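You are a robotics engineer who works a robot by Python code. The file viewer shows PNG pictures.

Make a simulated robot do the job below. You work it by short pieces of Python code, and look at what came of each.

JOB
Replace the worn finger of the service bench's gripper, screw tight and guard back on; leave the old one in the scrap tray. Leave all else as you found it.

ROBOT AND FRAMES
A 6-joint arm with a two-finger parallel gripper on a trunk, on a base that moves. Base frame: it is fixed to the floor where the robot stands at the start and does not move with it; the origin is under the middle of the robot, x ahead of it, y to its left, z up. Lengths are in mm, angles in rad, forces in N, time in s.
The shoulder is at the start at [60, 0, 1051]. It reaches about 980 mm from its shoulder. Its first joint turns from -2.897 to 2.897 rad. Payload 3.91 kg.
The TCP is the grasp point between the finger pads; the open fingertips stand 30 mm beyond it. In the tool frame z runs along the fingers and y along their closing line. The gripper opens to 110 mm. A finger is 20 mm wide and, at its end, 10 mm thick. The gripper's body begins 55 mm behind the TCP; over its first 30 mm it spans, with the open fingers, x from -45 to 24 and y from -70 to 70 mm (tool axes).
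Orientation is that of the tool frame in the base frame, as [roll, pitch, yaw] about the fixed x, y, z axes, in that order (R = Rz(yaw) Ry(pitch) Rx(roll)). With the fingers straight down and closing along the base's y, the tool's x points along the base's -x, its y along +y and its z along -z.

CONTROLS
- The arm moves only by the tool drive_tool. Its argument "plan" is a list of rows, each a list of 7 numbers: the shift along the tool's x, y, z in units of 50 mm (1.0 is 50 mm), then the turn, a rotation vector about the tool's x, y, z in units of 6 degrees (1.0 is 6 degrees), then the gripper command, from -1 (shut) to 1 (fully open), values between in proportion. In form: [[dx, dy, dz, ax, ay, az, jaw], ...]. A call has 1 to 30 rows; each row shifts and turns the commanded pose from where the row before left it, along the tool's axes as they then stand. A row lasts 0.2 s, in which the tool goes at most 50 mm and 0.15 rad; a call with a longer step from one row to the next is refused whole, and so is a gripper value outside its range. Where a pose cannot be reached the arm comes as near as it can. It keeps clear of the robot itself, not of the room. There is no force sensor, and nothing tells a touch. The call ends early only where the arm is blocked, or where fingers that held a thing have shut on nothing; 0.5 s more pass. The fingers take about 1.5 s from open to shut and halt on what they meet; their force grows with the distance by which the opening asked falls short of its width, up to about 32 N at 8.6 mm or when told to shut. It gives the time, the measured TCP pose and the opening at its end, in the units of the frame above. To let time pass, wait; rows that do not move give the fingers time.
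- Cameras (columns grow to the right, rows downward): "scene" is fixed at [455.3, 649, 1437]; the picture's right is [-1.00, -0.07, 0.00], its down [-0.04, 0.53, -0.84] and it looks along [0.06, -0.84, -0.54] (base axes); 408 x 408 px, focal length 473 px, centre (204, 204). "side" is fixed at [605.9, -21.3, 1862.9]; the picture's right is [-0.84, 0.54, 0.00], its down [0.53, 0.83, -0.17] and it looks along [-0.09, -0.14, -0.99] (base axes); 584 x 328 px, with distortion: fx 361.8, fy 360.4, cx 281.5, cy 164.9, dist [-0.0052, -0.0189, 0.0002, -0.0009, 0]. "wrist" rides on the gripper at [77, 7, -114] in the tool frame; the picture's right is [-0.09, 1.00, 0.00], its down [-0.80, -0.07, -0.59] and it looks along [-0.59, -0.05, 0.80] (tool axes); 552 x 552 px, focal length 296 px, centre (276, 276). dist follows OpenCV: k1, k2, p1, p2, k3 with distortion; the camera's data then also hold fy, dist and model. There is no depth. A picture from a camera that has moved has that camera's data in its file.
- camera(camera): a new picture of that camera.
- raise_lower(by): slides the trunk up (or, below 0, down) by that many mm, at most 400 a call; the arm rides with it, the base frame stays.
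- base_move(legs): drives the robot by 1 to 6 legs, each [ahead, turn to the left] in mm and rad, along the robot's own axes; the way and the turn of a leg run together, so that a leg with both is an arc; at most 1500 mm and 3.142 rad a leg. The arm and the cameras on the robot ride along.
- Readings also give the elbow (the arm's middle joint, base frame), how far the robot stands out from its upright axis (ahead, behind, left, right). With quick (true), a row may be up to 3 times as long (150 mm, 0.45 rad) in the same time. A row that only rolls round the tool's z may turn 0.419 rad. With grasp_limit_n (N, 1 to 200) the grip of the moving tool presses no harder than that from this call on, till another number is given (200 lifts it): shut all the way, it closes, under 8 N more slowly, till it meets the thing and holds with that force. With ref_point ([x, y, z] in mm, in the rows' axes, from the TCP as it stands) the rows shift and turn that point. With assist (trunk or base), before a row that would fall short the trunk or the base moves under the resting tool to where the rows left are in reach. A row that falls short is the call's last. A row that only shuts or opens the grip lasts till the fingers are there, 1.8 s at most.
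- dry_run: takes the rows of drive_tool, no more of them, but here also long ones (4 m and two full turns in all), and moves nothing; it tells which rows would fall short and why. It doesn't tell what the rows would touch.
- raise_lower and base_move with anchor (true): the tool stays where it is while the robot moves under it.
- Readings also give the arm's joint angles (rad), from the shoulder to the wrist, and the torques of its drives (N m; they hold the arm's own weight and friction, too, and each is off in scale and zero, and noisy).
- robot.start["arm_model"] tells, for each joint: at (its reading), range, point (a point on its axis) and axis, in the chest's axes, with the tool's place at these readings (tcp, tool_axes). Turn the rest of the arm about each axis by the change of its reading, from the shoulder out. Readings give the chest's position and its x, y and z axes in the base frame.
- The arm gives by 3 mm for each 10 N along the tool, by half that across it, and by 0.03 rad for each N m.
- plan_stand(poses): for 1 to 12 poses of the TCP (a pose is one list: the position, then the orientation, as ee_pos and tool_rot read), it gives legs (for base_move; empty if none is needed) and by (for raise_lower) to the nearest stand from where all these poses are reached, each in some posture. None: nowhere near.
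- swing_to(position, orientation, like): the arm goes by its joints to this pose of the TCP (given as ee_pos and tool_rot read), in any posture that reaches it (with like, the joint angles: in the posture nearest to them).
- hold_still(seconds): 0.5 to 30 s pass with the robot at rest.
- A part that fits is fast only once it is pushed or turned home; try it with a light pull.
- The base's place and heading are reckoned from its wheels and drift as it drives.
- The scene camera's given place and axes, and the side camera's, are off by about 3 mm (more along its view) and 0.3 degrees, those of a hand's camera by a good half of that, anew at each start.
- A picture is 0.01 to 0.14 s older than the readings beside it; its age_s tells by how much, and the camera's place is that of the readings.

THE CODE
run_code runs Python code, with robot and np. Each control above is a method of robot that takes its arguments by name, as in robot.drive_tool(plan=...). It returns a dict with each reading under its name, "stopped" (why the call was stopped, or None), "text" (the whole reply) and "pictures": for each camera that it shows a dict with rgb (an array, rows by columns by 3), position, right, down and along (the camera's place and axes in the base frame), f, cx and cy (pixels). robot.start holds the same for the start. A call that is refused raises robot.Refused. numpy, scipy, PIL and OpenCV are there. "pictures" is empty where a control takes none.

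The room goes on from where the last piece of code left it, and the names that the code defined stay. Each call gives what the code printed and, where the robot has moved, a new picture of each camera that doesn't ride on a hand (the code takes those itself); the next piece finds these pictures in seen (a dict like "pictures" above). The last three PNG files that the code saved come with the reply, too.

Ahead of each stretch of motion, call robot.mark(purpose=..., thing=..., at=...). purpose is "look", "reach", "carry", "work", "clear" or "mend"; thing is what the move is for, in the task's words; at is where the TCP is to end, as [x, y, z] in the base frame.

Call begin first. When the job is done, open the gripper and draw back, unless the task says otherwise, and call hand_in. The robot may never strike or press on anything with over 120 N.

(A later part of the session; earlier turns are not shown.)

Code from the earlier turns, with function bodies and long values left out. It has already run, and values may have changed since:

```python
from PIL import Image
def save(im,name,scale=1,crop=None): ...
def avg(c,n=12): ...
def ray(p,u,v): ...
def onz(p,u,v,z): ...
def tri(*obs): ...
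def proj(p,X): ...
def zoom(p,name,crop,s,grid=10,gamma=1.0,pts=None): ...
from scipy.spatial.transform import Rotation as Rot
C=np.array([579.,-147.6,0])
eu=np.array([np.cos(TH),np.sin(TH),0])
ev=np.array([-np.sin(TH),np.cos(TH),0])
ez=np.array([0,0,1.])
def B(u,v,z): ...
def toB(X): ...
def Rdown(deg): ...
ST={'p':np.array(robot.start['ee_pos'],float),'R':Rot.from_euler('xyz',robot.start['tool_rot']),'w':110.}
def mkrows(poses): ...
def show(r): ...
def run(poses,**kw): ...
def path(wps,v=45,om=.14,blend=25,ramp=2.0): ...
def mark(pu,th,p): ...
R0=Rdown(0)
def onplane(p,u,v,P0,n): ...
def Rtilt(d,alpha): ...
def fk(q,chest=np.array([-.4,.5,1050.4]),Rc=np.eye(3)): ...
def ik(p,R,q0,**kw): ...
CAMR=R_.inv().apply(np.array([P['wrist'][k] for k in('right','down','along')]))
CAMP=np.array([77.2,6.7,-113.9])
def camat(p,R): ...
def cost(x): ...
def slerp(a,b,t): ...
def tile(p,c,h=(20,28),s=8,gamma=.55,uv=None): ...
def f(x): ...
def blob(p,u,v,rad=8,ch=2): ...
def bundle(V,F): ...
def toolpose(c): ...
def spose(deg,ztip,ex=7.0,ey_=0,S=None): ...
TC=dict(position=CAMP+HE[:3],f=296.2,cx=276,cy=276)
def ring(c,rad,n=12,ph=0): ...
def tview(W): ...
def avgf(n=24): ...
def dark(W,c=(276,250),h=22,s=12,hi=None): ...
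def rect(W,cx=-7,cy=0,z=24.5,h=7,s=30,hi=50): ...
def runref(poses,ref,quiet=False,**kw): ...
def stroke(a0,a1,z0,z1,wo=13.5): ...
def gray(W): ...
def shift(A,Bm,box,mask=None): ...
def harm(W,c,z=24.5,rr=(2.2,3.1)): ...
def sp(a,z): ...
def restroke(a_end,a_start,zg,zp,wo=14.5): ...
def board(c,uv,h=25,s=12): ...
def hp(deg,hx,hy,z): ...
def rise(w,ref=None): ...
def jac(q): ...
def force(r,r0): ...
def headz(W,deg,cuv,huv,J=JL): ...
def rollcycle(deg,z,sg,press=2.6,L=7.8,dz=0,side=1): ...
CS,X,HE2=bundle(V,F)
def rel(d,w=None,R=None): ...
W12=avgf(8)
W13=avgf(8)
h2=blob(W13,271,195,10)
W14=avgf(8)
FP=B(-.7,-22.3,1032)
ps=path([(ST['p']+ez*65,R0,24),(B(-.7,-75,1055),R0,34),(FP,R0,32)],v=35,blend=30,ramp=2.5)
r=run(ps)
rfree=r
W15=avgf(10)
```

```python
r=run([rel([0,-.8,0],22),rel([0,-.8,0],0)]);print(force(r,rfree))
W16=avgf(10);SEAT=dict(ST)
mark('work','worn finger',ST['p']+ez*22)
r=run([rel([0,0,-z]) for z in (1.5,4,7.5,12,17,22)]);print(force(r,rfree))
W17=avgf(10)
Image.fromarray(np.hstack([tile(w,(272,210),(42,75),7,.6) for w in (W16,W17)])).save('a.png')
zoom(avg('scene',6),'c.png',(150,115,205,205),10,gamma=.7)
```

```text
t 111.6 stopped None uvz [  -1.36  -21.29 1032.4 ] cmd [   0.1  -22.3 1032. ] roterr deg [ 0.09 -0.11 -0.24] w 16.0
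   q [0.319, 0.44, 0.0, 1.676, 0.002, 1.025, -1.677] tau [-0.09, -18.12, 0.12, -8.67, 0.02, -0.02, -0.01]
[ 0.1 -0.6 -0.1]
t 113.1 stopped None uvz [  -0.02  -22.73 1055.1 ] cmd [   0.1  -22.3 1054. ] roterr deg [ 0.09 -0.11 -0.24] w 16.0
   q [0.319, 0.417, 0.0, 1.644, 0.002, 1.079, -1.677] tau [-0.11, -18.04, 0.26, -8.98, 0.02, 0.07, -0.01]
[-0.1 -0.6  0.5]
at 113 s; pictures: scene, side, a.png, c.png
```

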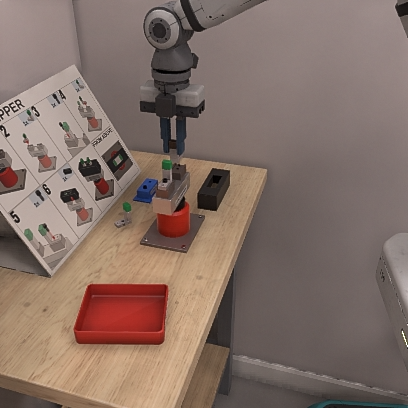

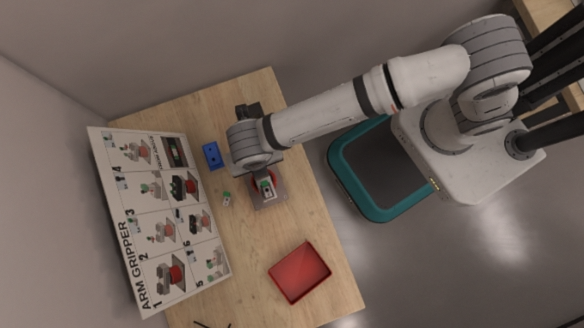

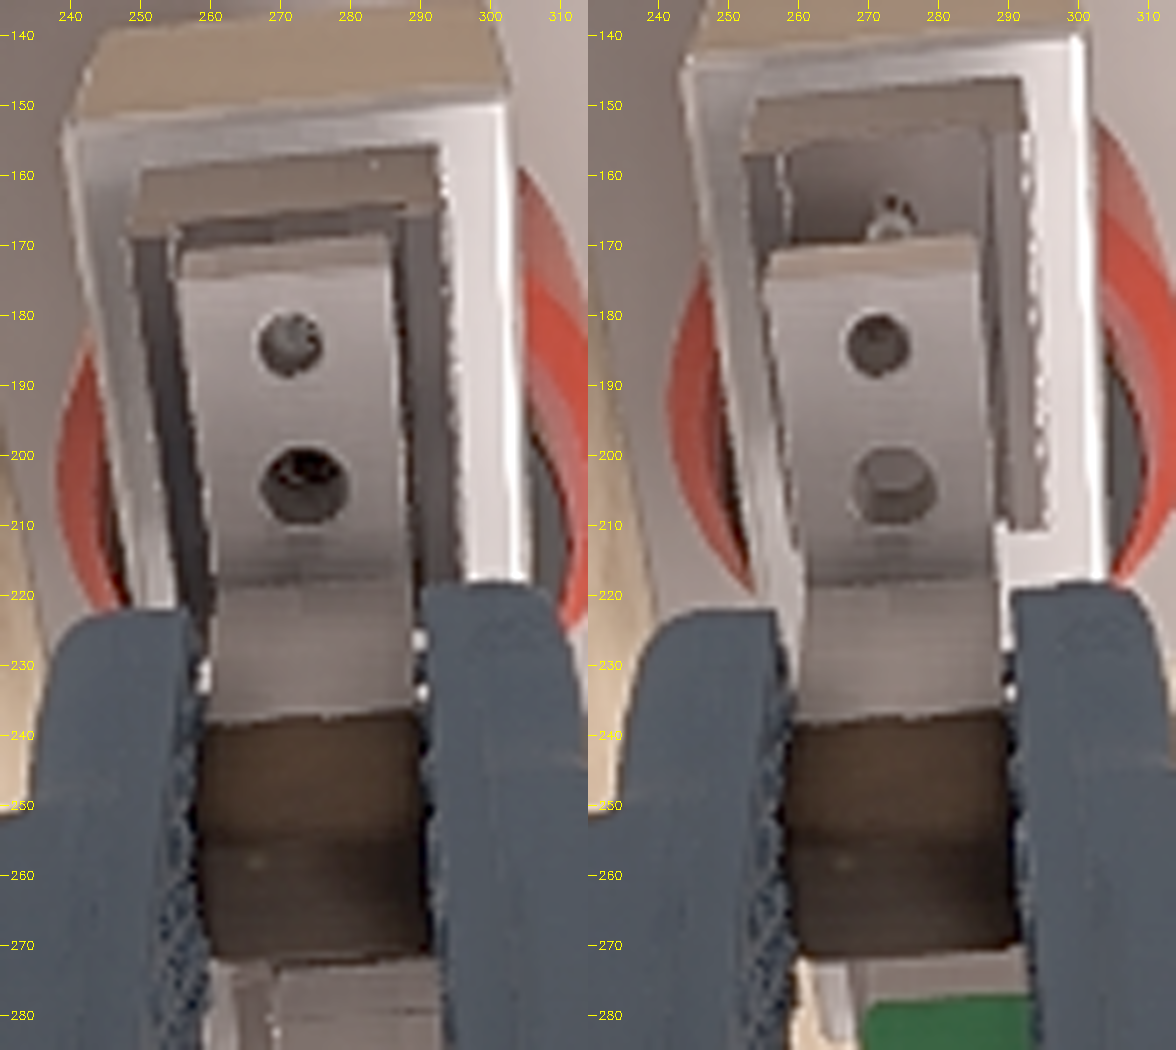

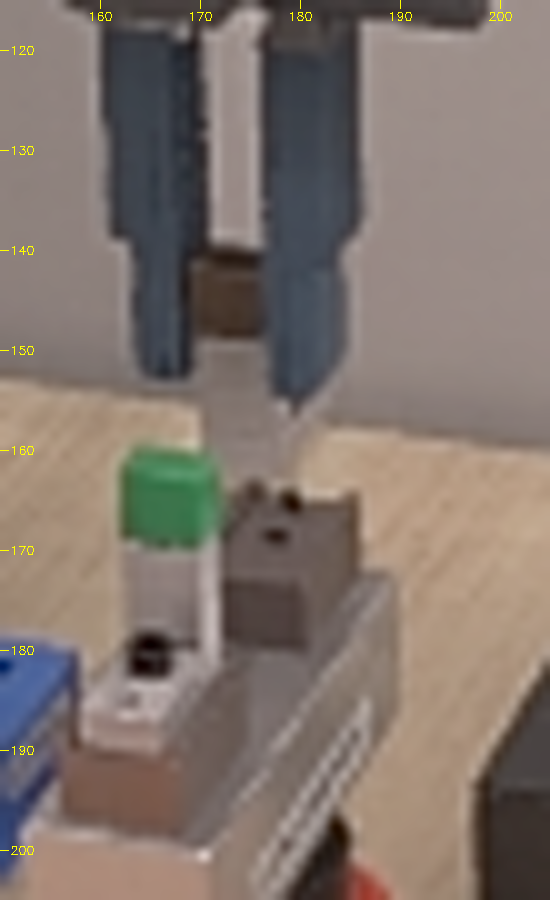

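```python
Sc,Dc=CS['S'],CS['D']
tr=[onz(Dc,*uv,880) for uv in [(307,241),(332,273),(292,305),(268,272)]];TR=np.mean(tr,0);print(toB(TR),toB(tri((Sc,74,330),(Dc,292,305))[0]))
T=np.array([TR[0],TR[1],906.]);RT=Rdown(-105)
mark('carry','worn finger',T)
ps=path([(B(5,-15,1110),Rdown(-10),0),(T+ez*130,Rdown(-85),0),(T+ez*30,RT,0),(T+ez*4,RT,0)],v=42,blend=50)+[(T+ez*1,RT,0),(T,RT,0)]
for p_,_,_ in ps[:6]: print(toB(p_))
t=robot.dry_run(plan=mkrows(ps))['text'];print(len(ps),t)
r=run(ps);W18=avgf(6)
zoom(W18,'a.png',(0,0,552,400),2,grid=50,gamma=.7)
```

```text
[ -7.2  256.64 880.  ] [ 41.89 326.41 881.2 ]
[   0.99  -20.97 1064.17]
[   3.45  -15.66 1092.61]
[   3.8     5.57 1101.37]
[   2.86   32.54 1097.05]
[   1.58   61.02 1089.29]
[   0.3    89.5  1081.53]
18 every row is in reach
t 117.1 stopped None uvz [ -7.4  257.21 905.4 ] cmd [ -7.2  256.64 906.  ] roterr deg [0.09 0.06 0.08] w 16.0
   q [-0.182, 0.682, 0.0, 1.641, 0.0, 0.82, 0.66] tau [-0.19, -22.07, 0.13, -7.28, 0.03, 0.0, -0.03]
at 117 s; pictures: scene, side, a.png
```

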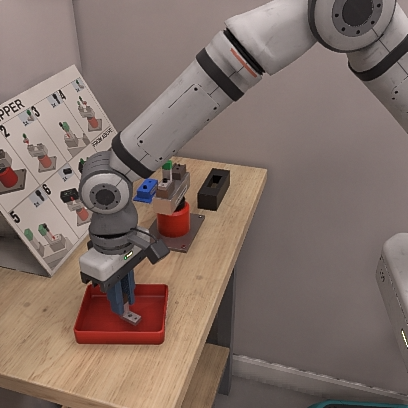

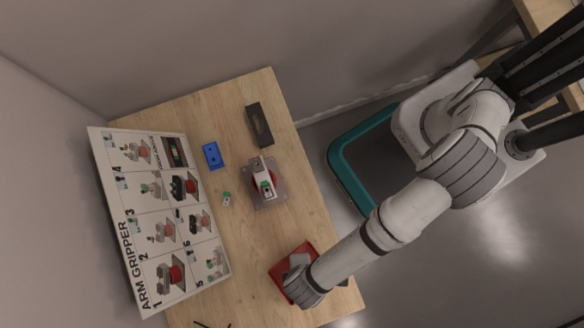

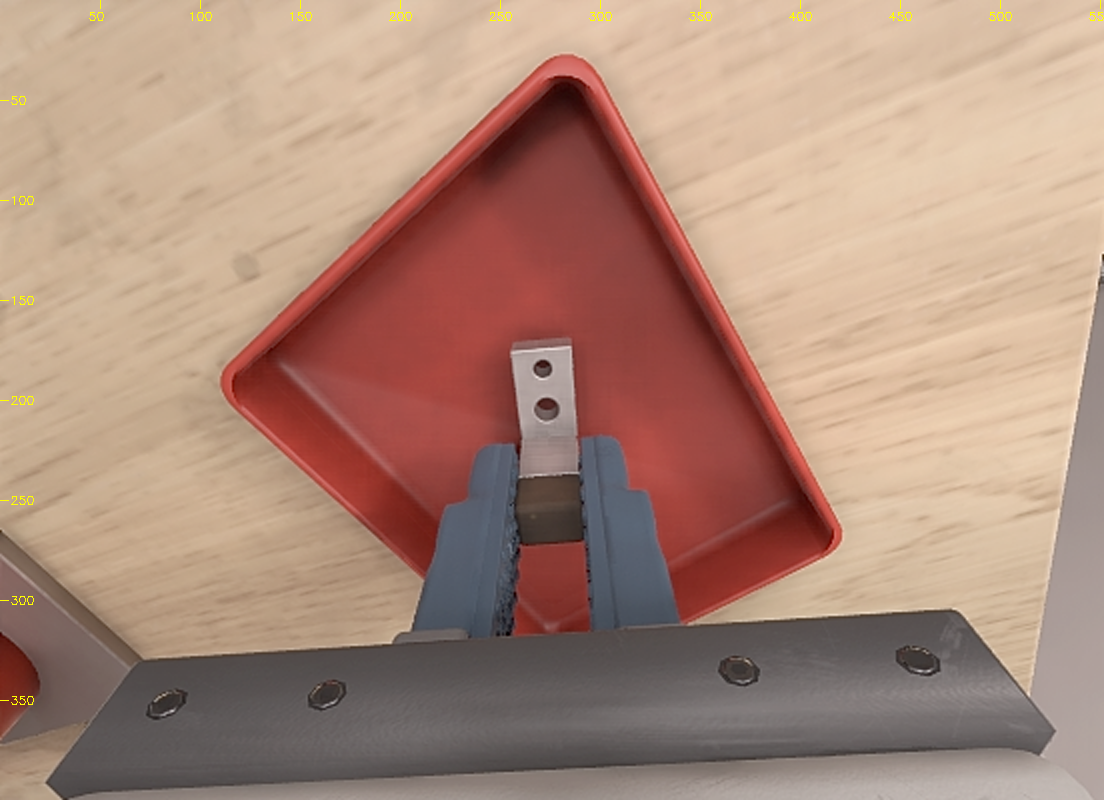

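```python
c7=CS['W7']
pts=[onz(c7,*uv,858.5) for uv in [(502,30),(530,24),(532.5,40),(504,47),(508.8,37.3),(521.6,34.4)]]
print([toB(p) for p in pts])
d=(pts[0]+pts[3]-pts[1]-pts[2]);d/=np.linalg.norm(d);print('angle',np.degrees(np.arctan2(np.cross(-ev,d)[2],-ev@d)))
d2=pts[4]-pts[5];print(np.degrees(np.arctan2(np.cross(-ev,d2)[2],-ev@d2)))
cap,e=tri((Sc,127,204.5),(Dc,226.3,193.3),(CS['W9'],170.5,225.3));print(toB(cap),e,toB(pts[5]-d*12.6))
b=[onz(CS['W9'],*uv,851.3) for uv in [(177,200.3),(190.8,207)]];print([toB(x) for x in b]);b2=[onz(CS['W2'],*uv,851.3) for uv in [(151,167),(167,175)]];print([toB(x) for x in b2])
for bb in (b,b2):
    n=np.cross(bb[1]-bb[0],ez);n/=np.linalg.norm(n);print(np.degrees(np.arctan2(np.cross(-ev,n)[2],-ev@n)),toB((bb[0]+bb[1])/2+n*4))
zoom(CS['W2'],'a.png',(118,158,178,218),14,gamma=.7)
```

```text
[array([128.22,  16.09, 858.5 ]), array([113.6 ,  -4.83, 858.5 ]), array([101.26,   3.66, 858.5 ]), array([115.48,  25.6 , 858.5 ]), array([118.79,  16.51, 858.5 ]), array([112.22,   6.82, 858.5 ])]
angle 146.0596955001487
145.8586202094307
[104.99  -4.87 895.2 ] [0.6, 0.9, 0.8] [105.19  -3.63 858.5 ]
[array([109.34, -11.53, 851.3 ]), array([ 96.69,  -2.98, 851.3 ])]
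[array([109.36, -11.04, 851.3 ]), array([ 97.41,  -2.97, 851.3 ])]
145.91931931856635 [105.26  -3.94 851.3 ]
145.9664622715005 [105.62  -3.69 851.3 ]
at 117 s; pictures: a.png
```

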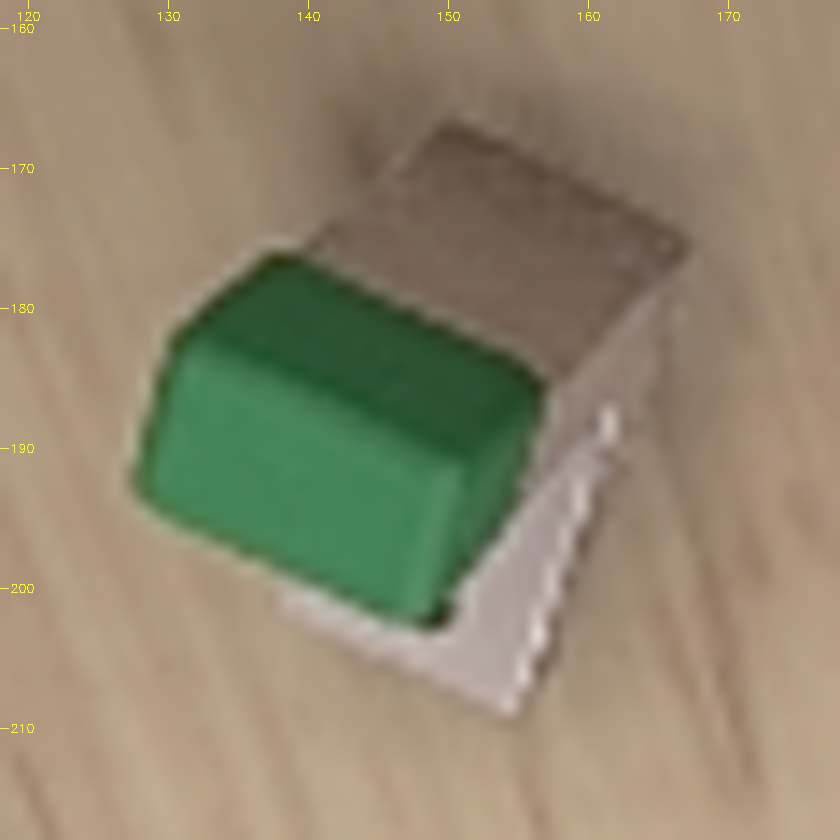

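```python
mark('clear','worn finger',ST['p']+ez*70)
r=run([rel([0,0,1.5]),rel([0,0,1.5],34)]);W19=avgf(4)
RS=Rdown(-214);SP=B(104.9,-4.1,902.5)
mark('reach','new finger',SP)
ps=path([(ST['p']+ez*75,RT,34),(B(70,110,990),Rdown(-165),34),(SP+ez*75,RS,34),(SP,RS,34)],v=40,blend=35,ramp=2.5)
t=robot.dry_run(plan=mkrows(ps))['text'];print(len(ps),t)
q=r['joint angles']
for p_,R_,_ in ps: q,c=ik(p_,R_,q)
print(q)
if t.startswith('every'):
    r=run(ps);rfree=r;W20=avgf(10)
    zoom(W20,'a.png',(0,0,552,400),2,grid=50,gamma=.7)
    Image.fromarray(np.hstack([tile(w,(272,210),(42,75),7,.6) for w in (W17,W20)])).save('b.png')
```

```text
t 118.1 stopped None uvz [ -5.17 257.29 905.4 ] cmd [ -7.2  256.64 904.5 ] roterr deg [0.09 0.11 0.08] w 33.8
   q [-0.182, 0.684, 0.0, 1.641, 0.0, 0.82, 0.66] tau [-0.23, -21.99, 0.16, -7.52, 0.04, 0.04, -0.01]
19 every row is in reach
[0.27 0.83 0.   1.36 0.   0.95 2.11]
t 122.5 stopped None uvz [106.3   -2.43 901.6 ] cmd [104.9  -4.1 902.5] roterr deg [ 0.21  0.06 -0.17] w 33.8
   q [0.272, 0.838, 0.0, 1.349, 0.003, 0.958, 2.103] tau [-0.21, -25.04, 0.17, -7.89, 0.03, -0.02, -0.03]
at 122 s; pictures: scene, side, a.png, b.png
```

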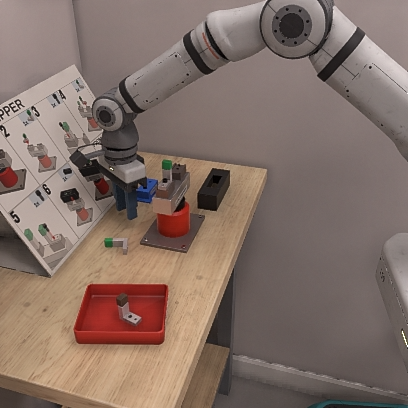

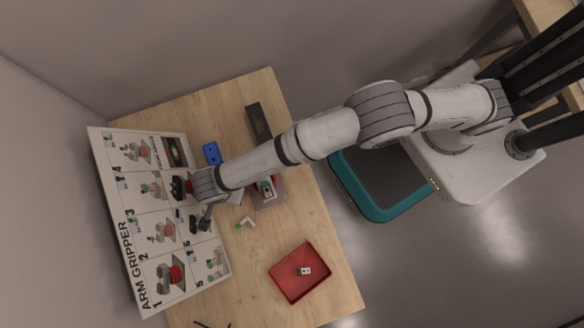

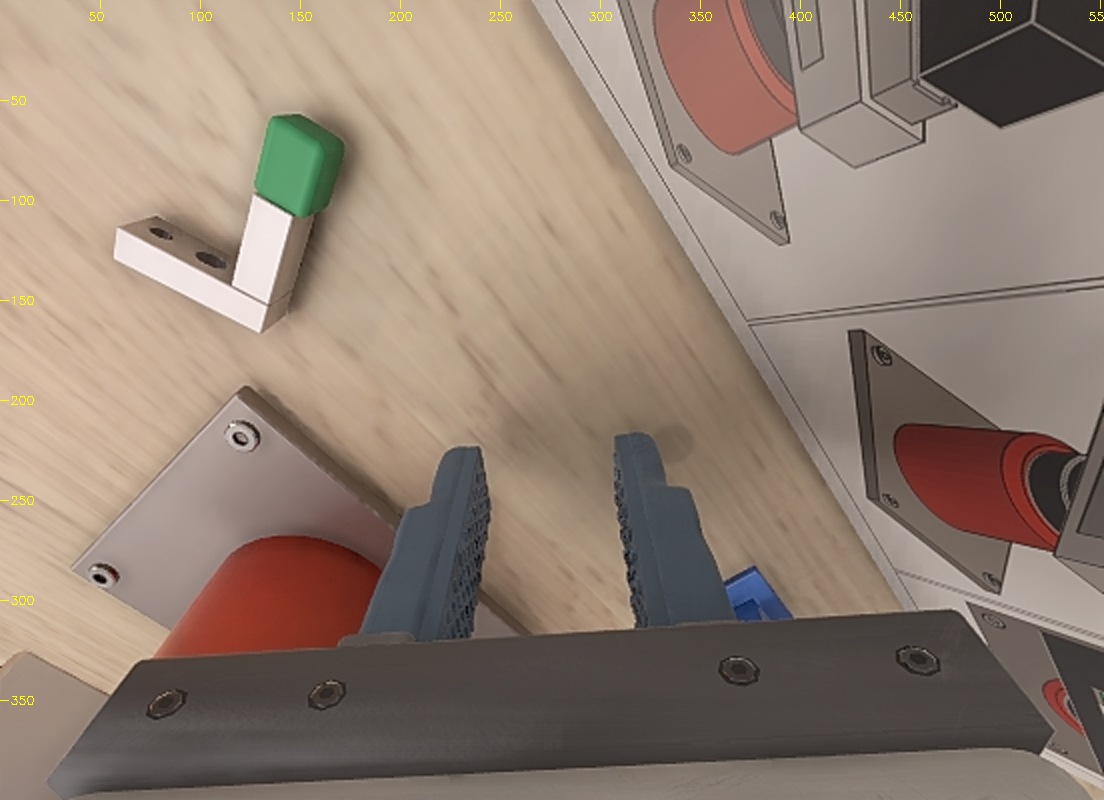

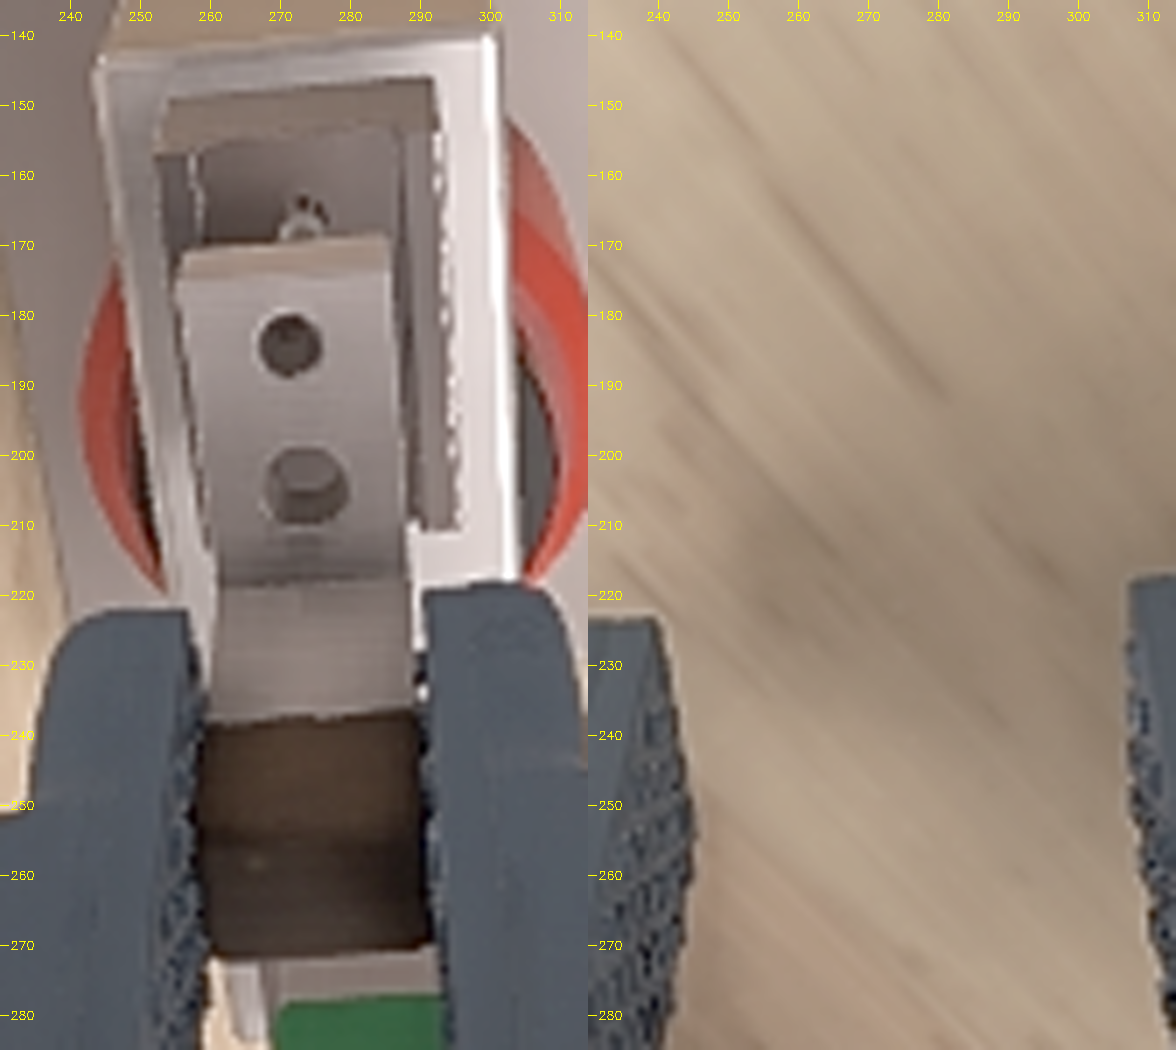

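```python
for p_,R_,w_ in ps: print(toB(p_+R_.apply([0,0,30])),round(np.degrees((R0.inv()*R_).as_rotvec())[2]),w_)
def wcam(W):
    Rt=Rot.from_matrix(np.array([W['right'],W['down'],W['along']]).T@CAMR);p=W['position']-Rt.apply(CAMP)
    c=dict(W);c['position']=p+Rt.apply(TC['position']);c['right'],c['down'],c['along']=Rt.apply([TC['right'],TC['down'],TC['along']]);return c
c=wcam(W20)
print('bolts',toB(onz(c,121,218,860.2)),toB(onz(c,51,288,860.2)),'knot',toB(onz(c,337,221,851)))
zoom(W20,'a.png',(45,45,185,175),8,gamma=.9)
S20=avg('scene',8);D20=avg('side',8)
zoom(S20,'b.png',(60,110,240,270),7,gamma=.8)
zoom(D20,'c.png',(170,95,310,250),7,gamma=.8)
```

```text
[ -7.2  256.64 882.39] 105 34.0
[ -7.2  256.64 906.05] 105 34.0
[ -3.36 249.34 941.1 ] 108 34.0
[  6.81 230.01 951.23] 116 34.0
[ 16.99 210.68 952.79] 124 34.0
[ 27.17 191.35 954.17] 132 34.0
[ 37.35 172.02 955.56] 140 34.0
[ 47.53 152.69 956.94] 148 34.0
[ 57.58 133.38 958.24] 155 34.0
[ 66.41 114.32 958.61] 163 34.0
[ 73.87  95.54 957.96] 171 34.0
[ 80.09  77.   956.38] 179 34.0
[ 85.73  58.58 954.37] -173 34.0
[ 91.36  40.16 952.35] -165 34.0
[ 97.    21.74 949.85] -157 34.0
[102.63   3.32 938.91] -149 34.0
[104.9   -4.1  904.05] -146 34.0
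[104.9   -4.1  880.39] -146 34.0
[104.9  -4.1 872.5] -146 34
bolts [ 39.43  55.84 860.2 ] [-42.72  55.69 860.2 ] knot [133.68 -28.11 851.  ]
at 122 s; pictures: a.png, b.png, c.png
```

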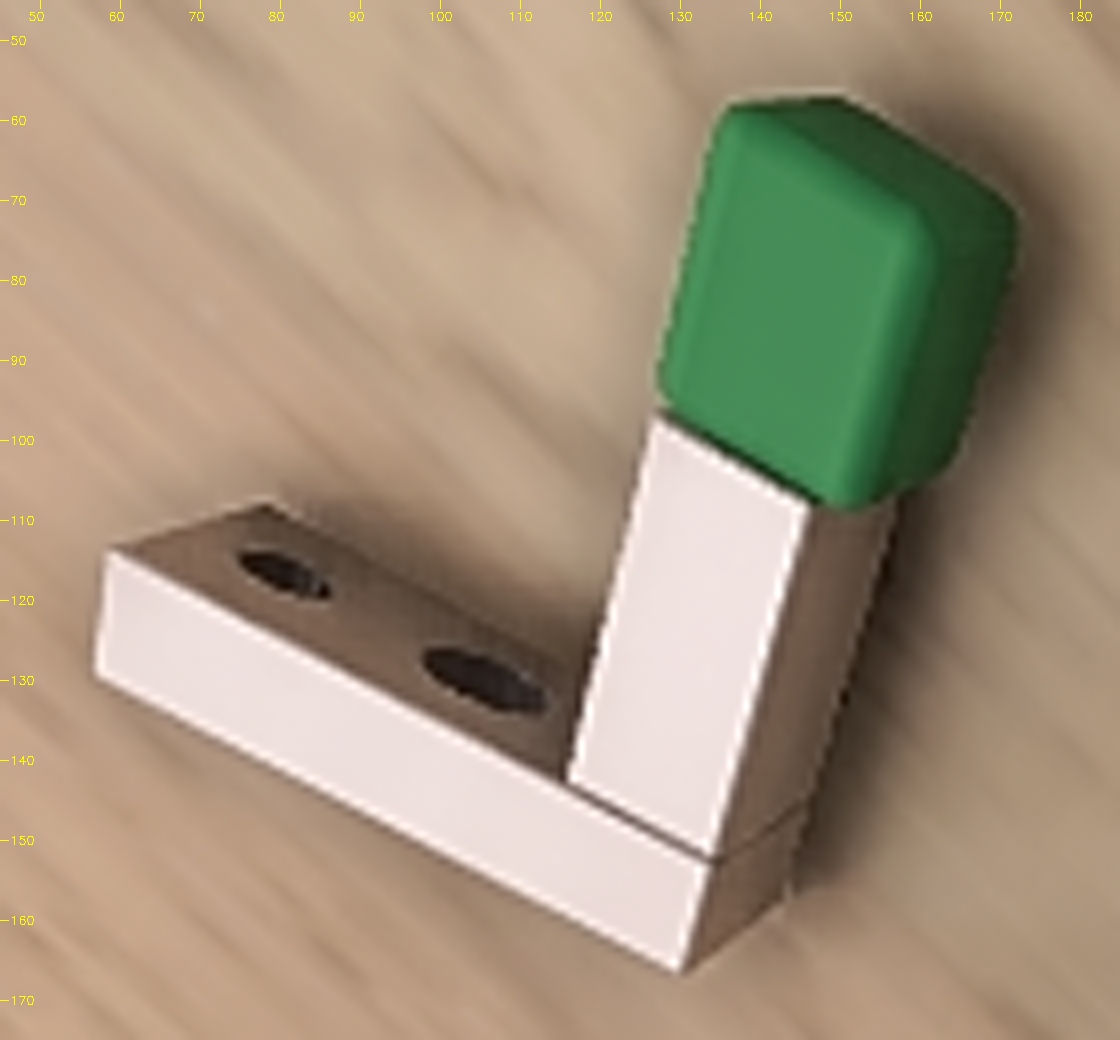

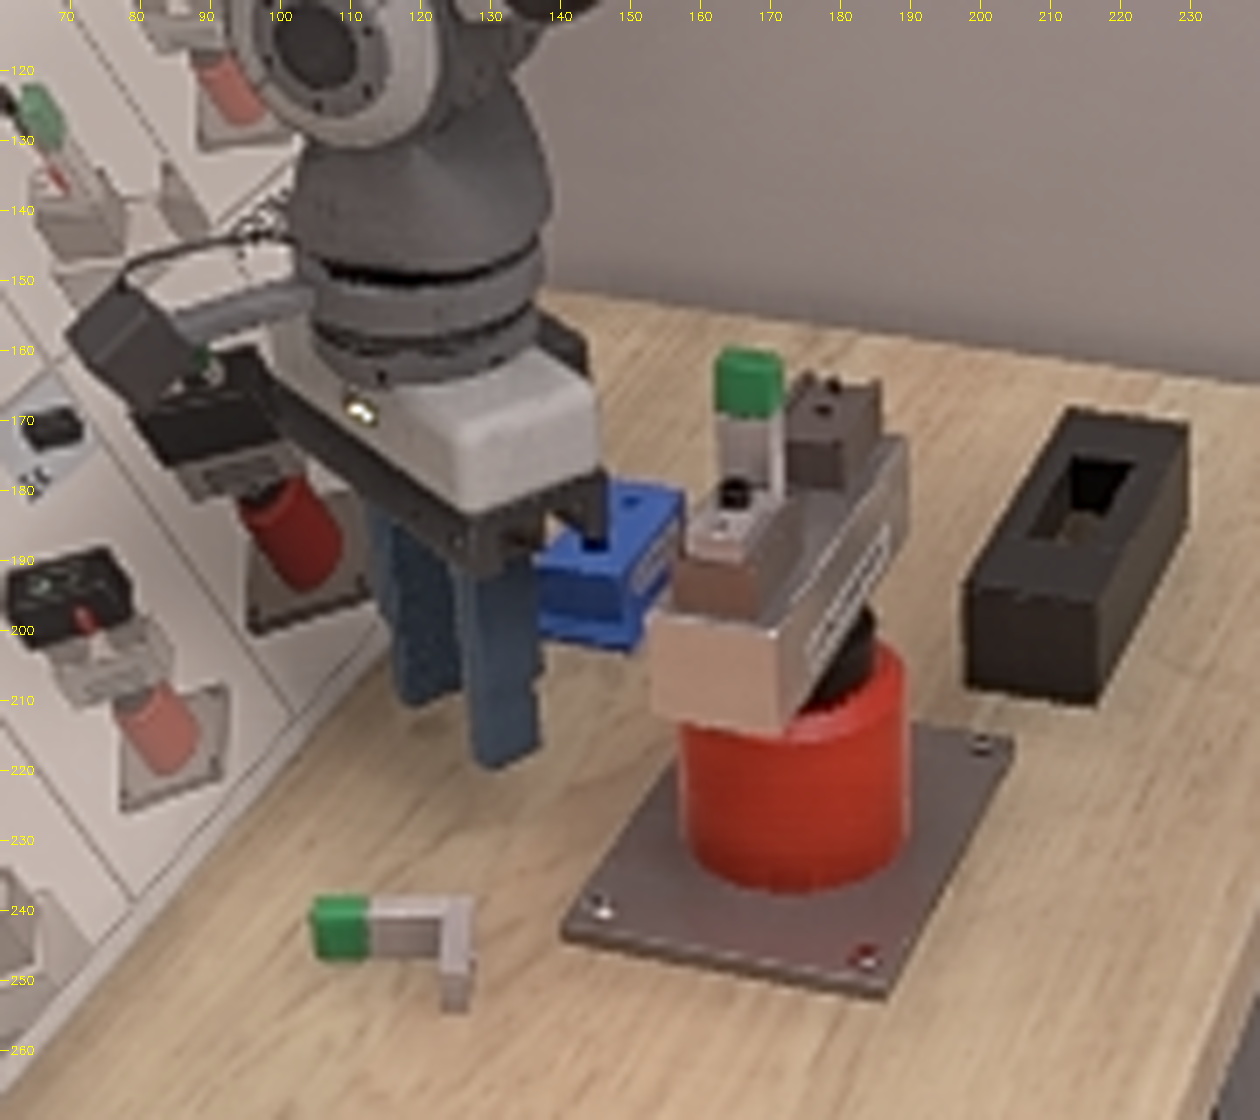

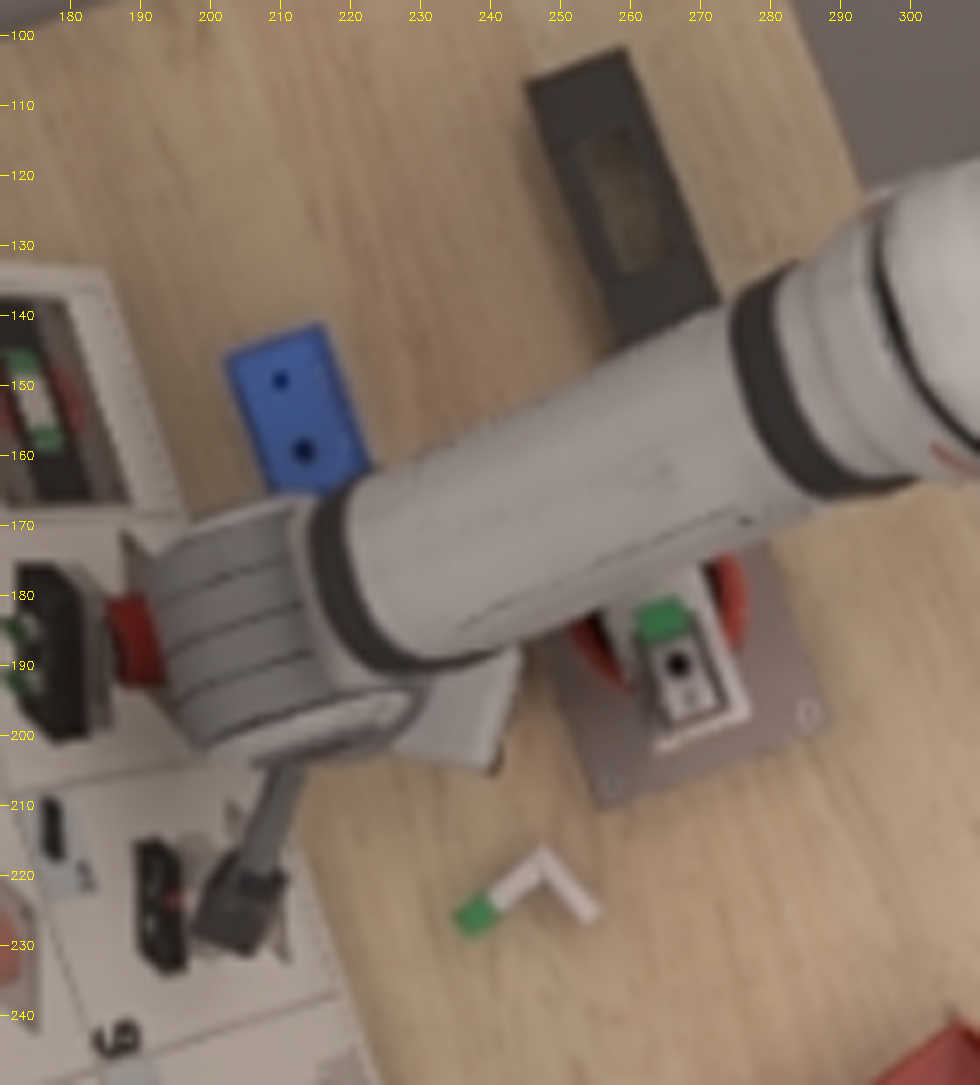

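```python
off=B(.9,0,0)-B(0,0,0)
K=[onz(c,*uv,866.8)+off for uv in [(58.7,113.4),(56.8,129.4),(130,166.7),(146,108.2),(126.8,96.7),(115.8,142.5)]]
print([toB(k) for k in K])
nn=K[3]-K[2];nn/=np.linalg.norm(nn);ff=K[1]-K[2];print(np.linalg.norm(ff),np.linalg.norm(K[0]-K[1]));ff/=np.linalg.norm(ff)
ang=lambda d:np.degrees(np.arctan2(d@ev,d@eu));print(ang(nn),ang(ff)-90)
capp=[onz(c,*uv,867.3)+off for uv in [(135.5,57),(161.5,71.5),(152,110.5),(127,95.5)]]
print([((k-K[2])@nn,(k-K[2])@ff) for k in capp]);CAPC=np.mean(capp,0);print(toB(CAPC))
AN=(ang(nn)+ang(ff)-90)/2
def dirv(a): return np.cos(np.radians(a))*eu+np.sin(np.radians(a))*ev
RP=Rtilt(dirv(AN),0);PP=CAPC.copy();PP[2]=883.5;PP=PP+dirv(AN)*1.5
q1,_=ik(PP,RP,r['joint angles']);print('pick',q1)
for (u,v,a) in [(-75,150,33),(-80,120,33),(-85,110,50),(-70,110,0),(-70,110,-20),(-70,110,-35),(-80,130,-50)]:
    Rq=Rtilt(dirv(a),90);Pq=B(u,v,851.3+40)-dirv(a)*24;q=q1;tr_=[]
    for s in np.linspace(0,1,21)[1:]:
        q,cst=ik(PP+(Pq-PP)*s+ez*100*np.sin(np.pi*s),slerp(RP,Rq,s),q);tr_.append(q)
    tr_=np.array(tr_);print(u,v,a,q,'min|q6|',np.abs(tr_[:,5]).min().round(2),'max step',np.abs(np.diff(tr_,axis=0)).max().round(2),'wrist',Pq-dirv(a)*205)
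```

```text
[array([ 67.8 , 103.06, 866.8 ]), array([ 60.79, 100.33, 866.8 ]), array([ 72.74,  69.11, 866.8 ]), array([100.  ,  79.68, 866.8 ]), array([ 97.13,  87.62, 866.8 ]), array([ 77.07,  79.95, 866.8 ])]
33.426568461621166 7.521881660785225
21.18430669730175 20.94782901536145
[(np.float64(45.39728359314859), np.float64(8.678157118351267)), (np.float64(45.902190276644426), np.float64(-1.9194371530562337)), (np.float64(29.817751206210747), np.float64(-2.5715848533359984)), (np.float64(30.07832622156728), np.float64(8.426180077604027))]
[106.9   85.57 867.3 ]
pick [0.13 0.87 0.   1.34 0.   0.93 2.86]
-75 150 33 [ 0.25  0.94  0.    2.5   2.52  1.82 -0.17] min|q6| 0.3 max step 0.4 wrist [323.6  -65.57 891.3 ]
-80 120 33 [ 0.36  0.94  0.    2.51  2.4   1.8  -0.21] min|q6| 0.32 max step 0.38 wrist [312.28 -93.79 891.3 ]
-85 110 50 [ 0.53  0.92  0.    2.37  1.95  1.63 -0.14] min|q6| 0.47 max step 0.25 wrist [ 338.17 -161.64  891.3 ]
-70 110 0 [-0.09  0.96  0.    2.55  0.33 -1.92  3.26] min|q6| 0.06 max step 0.22 wrist [310.6   24.04 891.3 ]
-70 110 -20 [-0.33  0.93  0.    2.44 -2.23  1.71  6.46] min|q6| 0.18 max step 0.65 wrist [340.9   97.57 891.3 ]
-70 110 -35 [-0.42  0.92  0.    2.3  -1.89  1.6   6.36] min|q6| 0.32 max step 0.41 wrist [379.25 143.43 891.3 ]
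-80 130 -50 [-0.5   0.94  0.    2.12 -1.55  1.57  6.2 ] min|q6| 0.44 max step 0.31 wrist [422.69 199.49 891.3 ]
at 122 s; pictures: none, as the robot has not moved
```

```python
def boxpts(x,y,z,st=7):
    g=[np.linspace(a,b,max(2,int((b-a)/st)+1)) for a,b in (x,y,z)];return np.array(np.meshgrid(*g)).reshape(3,-1).T
def cyl(rad,z0,z1): return np.array([[rad*np.cos(a),rad*np.sin(a),z] for a in np.arange(24)*np.pi/12 for z in np.linspace(z0,z1,10)])
BODY=np.vstack([boxpts((-24,24),(-70,70),(-108,-55)),boxpts((-45,-24),(-20,20),(-105,-55)),boxpts((62,115),(-16,30),(-155,-100)),cyl(42,-170,-108),cyl(58,-255,-170)])
OBS={'fixture':((-20,19),(-58,57),(938,972)),'jaws':((-13,11),(-54,53),(972,995)),'good':((-9,8),(15,27),(990,1028)),'column':((-34,33),(-34,33),(851,940)),'plate':((-50,49),(-65,64),(851,861)),'guard':((-68,-22),(-222,-98),(851,892)),'block':((92,127),(-160,-90),(851,881)),'tray':((-86,72),(186,328),(851,881)),'table':((-135,365),(-325,402),(812,851.3))}
Mb=np.array([eu,ev,ez])
def clear(poses,extra=None,skip=()):
    out={};prev=(ST['p'],ST['R'],ST['w'])
    for i,ps_ in enumerate(poses):
        for s in(.33,.66,1):
            p=prev[0]+(ps_[0]-prev[0])*s;R=slerp(prev[1],ps_[1],s);w=max(ps_[2],10)
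            parts={'body':BODY,'fing':np.vstack([boxpts((-10,10),(w/2,w/2+14),(-55,30),5),boxpts((-10,10),(-w/2-14,-w/2),(-55,30),5)])}
            if extra is not None: parts['held']=extra
            for pn,pt in parts.items():
                Q=(p+R.apply(pt)-C)@Mb.T
                ds={k:np.linalg.norm(np.maximum(np.maximum(np.array(b)[:,0]-Q,Q-np.array(b)[:,1]),0),axis=1).min() for k,b in OBS.items() if k not in skip}
                ds['board']=((164+.57*(Q[:,2]-852)-Q[:,0])*.868).min()
                for k,d in ds.items():
                    if d<out.get((pn,k),(35,))[0]: out[(pn,k)]=(round(float(d),1),i)
        prev=ps_
    print(len(poses),'rows',out)
nn=dirv(AN);ff=dirv(AN+90)
PP=K[2]+nn*43.5+ff*3.2;PP[2]=883.5
ps=path([(ST['p']+ez*20+ev*20,slerp(RS,RP,.25),32),(PP+ez*36,RP,30)],v=25,om=.12,blend=20);clear(ps+[(PP,RP,30)])
t=robot.dry_run(plan=mkrows(ps+[(PP,RP,30)]))['text'];print(t)
if t.startswith('every'):
    mark('mend','new finger',PP)
    r=run(ps);rfree=r;W21=avgf(8)
    zoom(wcam(W21),'a.png',(200,170,340,320),7,gamma=.7,pts=K+capp)
```

```text
9 rows {('body', 'fixture'): (14.6, 0), ('body', 'jaws'): (22.6, 0), ('body', 'good'): (25.6, 0), ('body', 'column'): (18.6, 0), ('fing', 'plate'): (27.8, 0), ('fing', 'table'): (2.2, 8), ('body', 'board'): (7.5, 8), ('fing', 'board'): (28.6, 8)}
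every row is in reach
t 124.5 stopped None uvz [111.64  88.33 919.5 ] cmd [112.18  87.74 919.5 ] roterr deg [-0.03 -0.17 -0.1 ] w 31.1
   q [0.131, 0.833, 0.0, 1.304, 0.0, 1.009, 2.859] tau [-0.11, -24.48, 0.16, -8.17, 0.05, -0.1, -0.01]
at 125 s; pictures: scene, side, a.png
```

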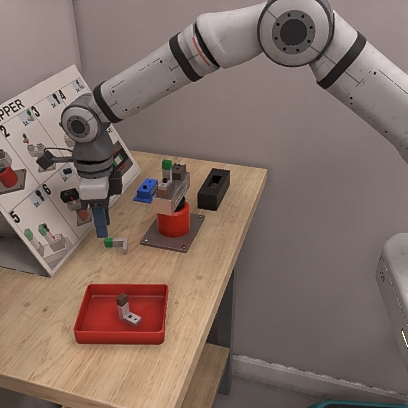

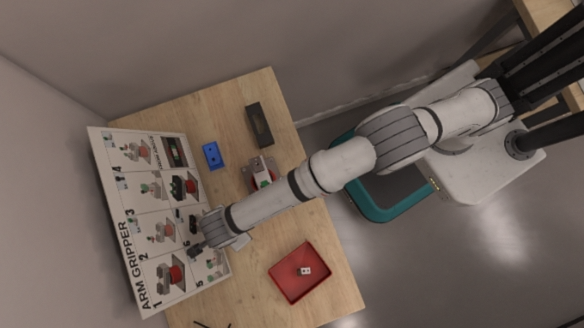

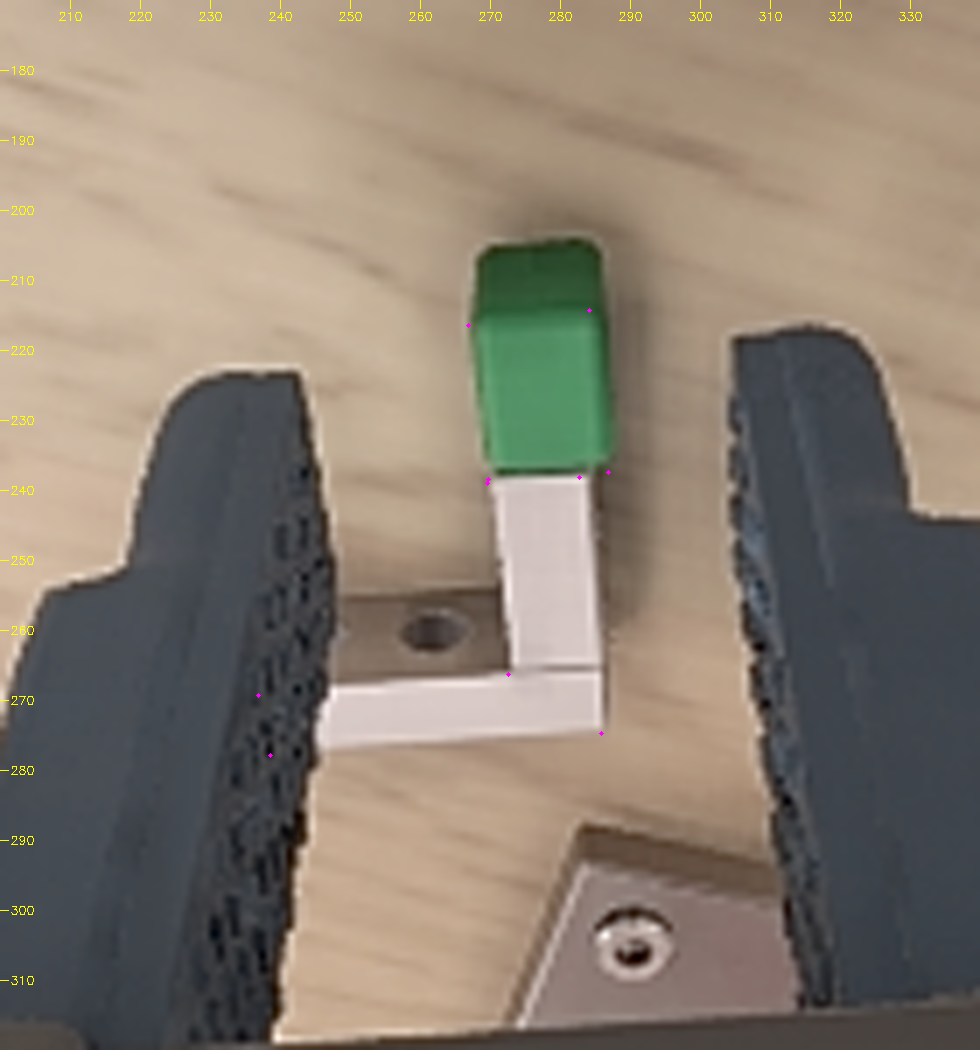

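```python
PP2=PP+RP.apply([0,.6,0])
r=run(path([(PP2,RP,26)],v=12)+[(PP2,RP,0)]);print(force(r,rfree));W22=avgf(8)
zoom(wcam(W22),'a.png',(200,190,340,330),7,gamma=.7,pts=K+capp)
HEEL=RP.inv().apply(K[2]-PP2);print(HEEL)
held=np.vstack([boxpts((HEEL[0],HEEL[0]+46),(HEEL[1]-8.5,HEEL[1]+2),(HEEL[2],HEEL[2]+15.4),4),boxpts((HEEL[0],HEEL[0]+7.5),(HEEL[1]-33.5,HEEL[1]),(HEEL[2],HEEL[2]+15.4),4)])
RU=Rtilt(dirv(52),85);base_t=np.array([HEEL[0],0,HEEL[2]+7.7]);PU=B(-80,130,851.3+.7+.3)-RU.apply(base_t);print(toB(PU))
ps=path([(PP2+ez*45-eu*8,RP,0),(B(0,155,975),slerp(RP,RU,.15),0),(B(-90,135,975),slerp(RP,RU,.6),0),(PU+ez*30,RU,0)],v=35,om=.11,blend=35);clear(ps+[(PU,RU,0)],held)
q=r['joint angles']
for p_,R_,_ in ps: q,cst=ik(p_,R_,q);print(q)
print(robot.dry_run(plan=mkrows(ps+[(PU,RU,0)]))['text'])
```

```text
t 126.7 stopped None uvz [113.19  88.26 883.4 ] cmd [112.4   87.18 883.5 ] roterr deg [-0.03  0.   -0.16] w 10.9
   q [0.133, 0.88, 0.0, 1.321, 0.0, 0.941, 2.855] tau [-0.22, -25.36, 0.28, -8.06, 0.05, -0.02, 0.01]
[-0.6  0.   0.9]
[-43.5   2.6  16.7]
[-92.63 113.83 897.76]
20 rows {('body', 'board'): (9.2, 0), ('fing', 'table'): (5.0, 0), ('fing', 'board'): (33.3, 0), ('held', 'plate'): (22.1, 1), ('held', 'table'): (0.3, 19), ('body', 'fixture'): (30.7, 3), ('body', 'jaws'): (19.8, 5), ('body', 'good'): (32.2, 5), ('held', 'tray'): (33.2, 19), ('body', 'table'): (6.4, 19), ('body', 'plate'): (28.6, 19)}
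[0.13 0.87 0.   1.32 0.   0.95 2.86]
[0.13 0.82 0.   1.34 0.   0.98 2.86]
[0.11 0.72 0.   1.46 0.03 0.92 2.84]
[0.09 0.63 0.   1.6  0.07 0.82 2.82]
[0.06 0.55 0.   1.72 0.12 0.73 2.8 ]
[0.05 0.46 0.   1.86 0.22 0.61 2.7 ]
[0.07 0.39 0.   1.98 0.39 0.49 2.5 ]
[0.09 0.35 0.   2.08 0.68 0.4  2.17]
[0.12 0.31 0.   2.18 1.09 0.36 1.72]
[0.16 0.29 0.   2.27 1.49 0.4  1.26]
[0.2  0.29 0.   2.34 1.77 0.5  0.92]
[0.24 0.3  0.   2.4  1.94 0.63 0.68]
[0.28 0.34 0.   2.44 2.03 0.78 0.5 ]
[0.33 0.4  0.   2.47 2.07 0.93 0.36]
[0.37 0.48 0.   2.47 2.08 1.09 0.25]
[0.4  0.57 0.   2.47 2.07 1.23 0.15]
[0.44 0.66 0.   2.44 2.04 1.37 0.06]
[ 0.46  0.73  0.    2.42  2.    1.46 -0.  ]
[ 0.46  0.75  0.    2.41  1.99  1.49 -0.02]
every row is in reach
at 127 s; pictures: scene, side, a.png
```

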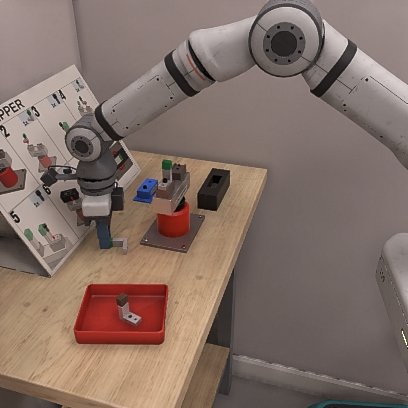

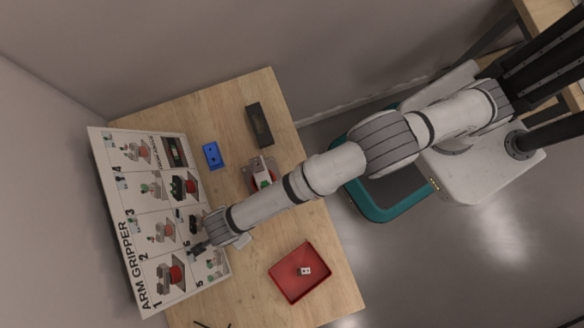

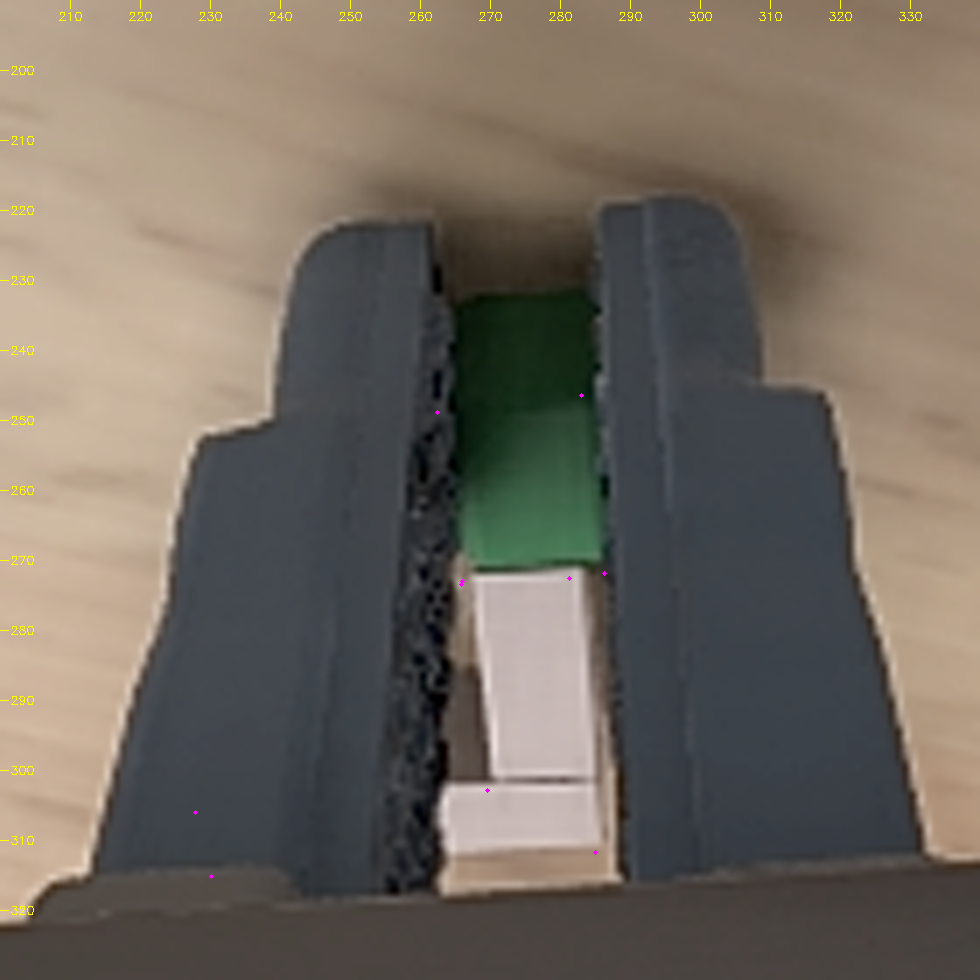

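```python
ps=path([(PP2+ez*50-eu*10,RP,0),(B(0,165,995),slerp(RP,RU,.15),0),(B(-90,140,985),slerp(RP,RU,.6),0),(PU+ez*30,RU,0)],v=30,om=.085,blend=35,ramp=2.5);clear(ps+[(PU,RU,0)],held)
t=robot.dry_run(plan=mkrows(ps+[(PU,RU,0)]))['text'];print(t)
if t.startswith('every'):
    mark('mend','new finger',PU)
    r=run(ps);rfree=r;W23=avgf(8)
    zoom(wcam(W23),'a.png',(0,0,552,400),2,grid=50,gamma=.7,pts=[X['C'],X['Dd'],B(-80,130,851.3)])
    zoom(dict(Sc,rgb=avg('scene',6)['rgb']),'b.png',(130,130,330,310),6,gamma=.8,grid=20,pts=[B(-80,130,851.3)])
```

```text
26 rows {('body', 'board'): (8.6, 0), ('fing', 'table'): (4.1, 0), ('fing', 'board'): (32.7, 0), ('held', 'plate'): (22.0, 1), ('held', 'table'): (0.3, 25), ('body', 'jaws'): (31.6, 4), ('held', 'tray'): (33.2, 25), ('body', 'table'): (6.4, 25), ('body', 'plate'): (28.6, 25)}
every row is in reach
t 132.1 stopped None uvz [-92.5 114.3 927.8] cmd [-92.63 113.83 927.76] roterr deg [-0.02  0.03  0.16] w 10.8
   q [0.459, 0.754, 0.0, 2.414, 1.995, 1.494, -0.021] tau [0.39, -17.6, 0.21, -1.83, -0.09, 1.18, 0.03]
at 132 s; pictures: scene, side, a.png, b.png
```

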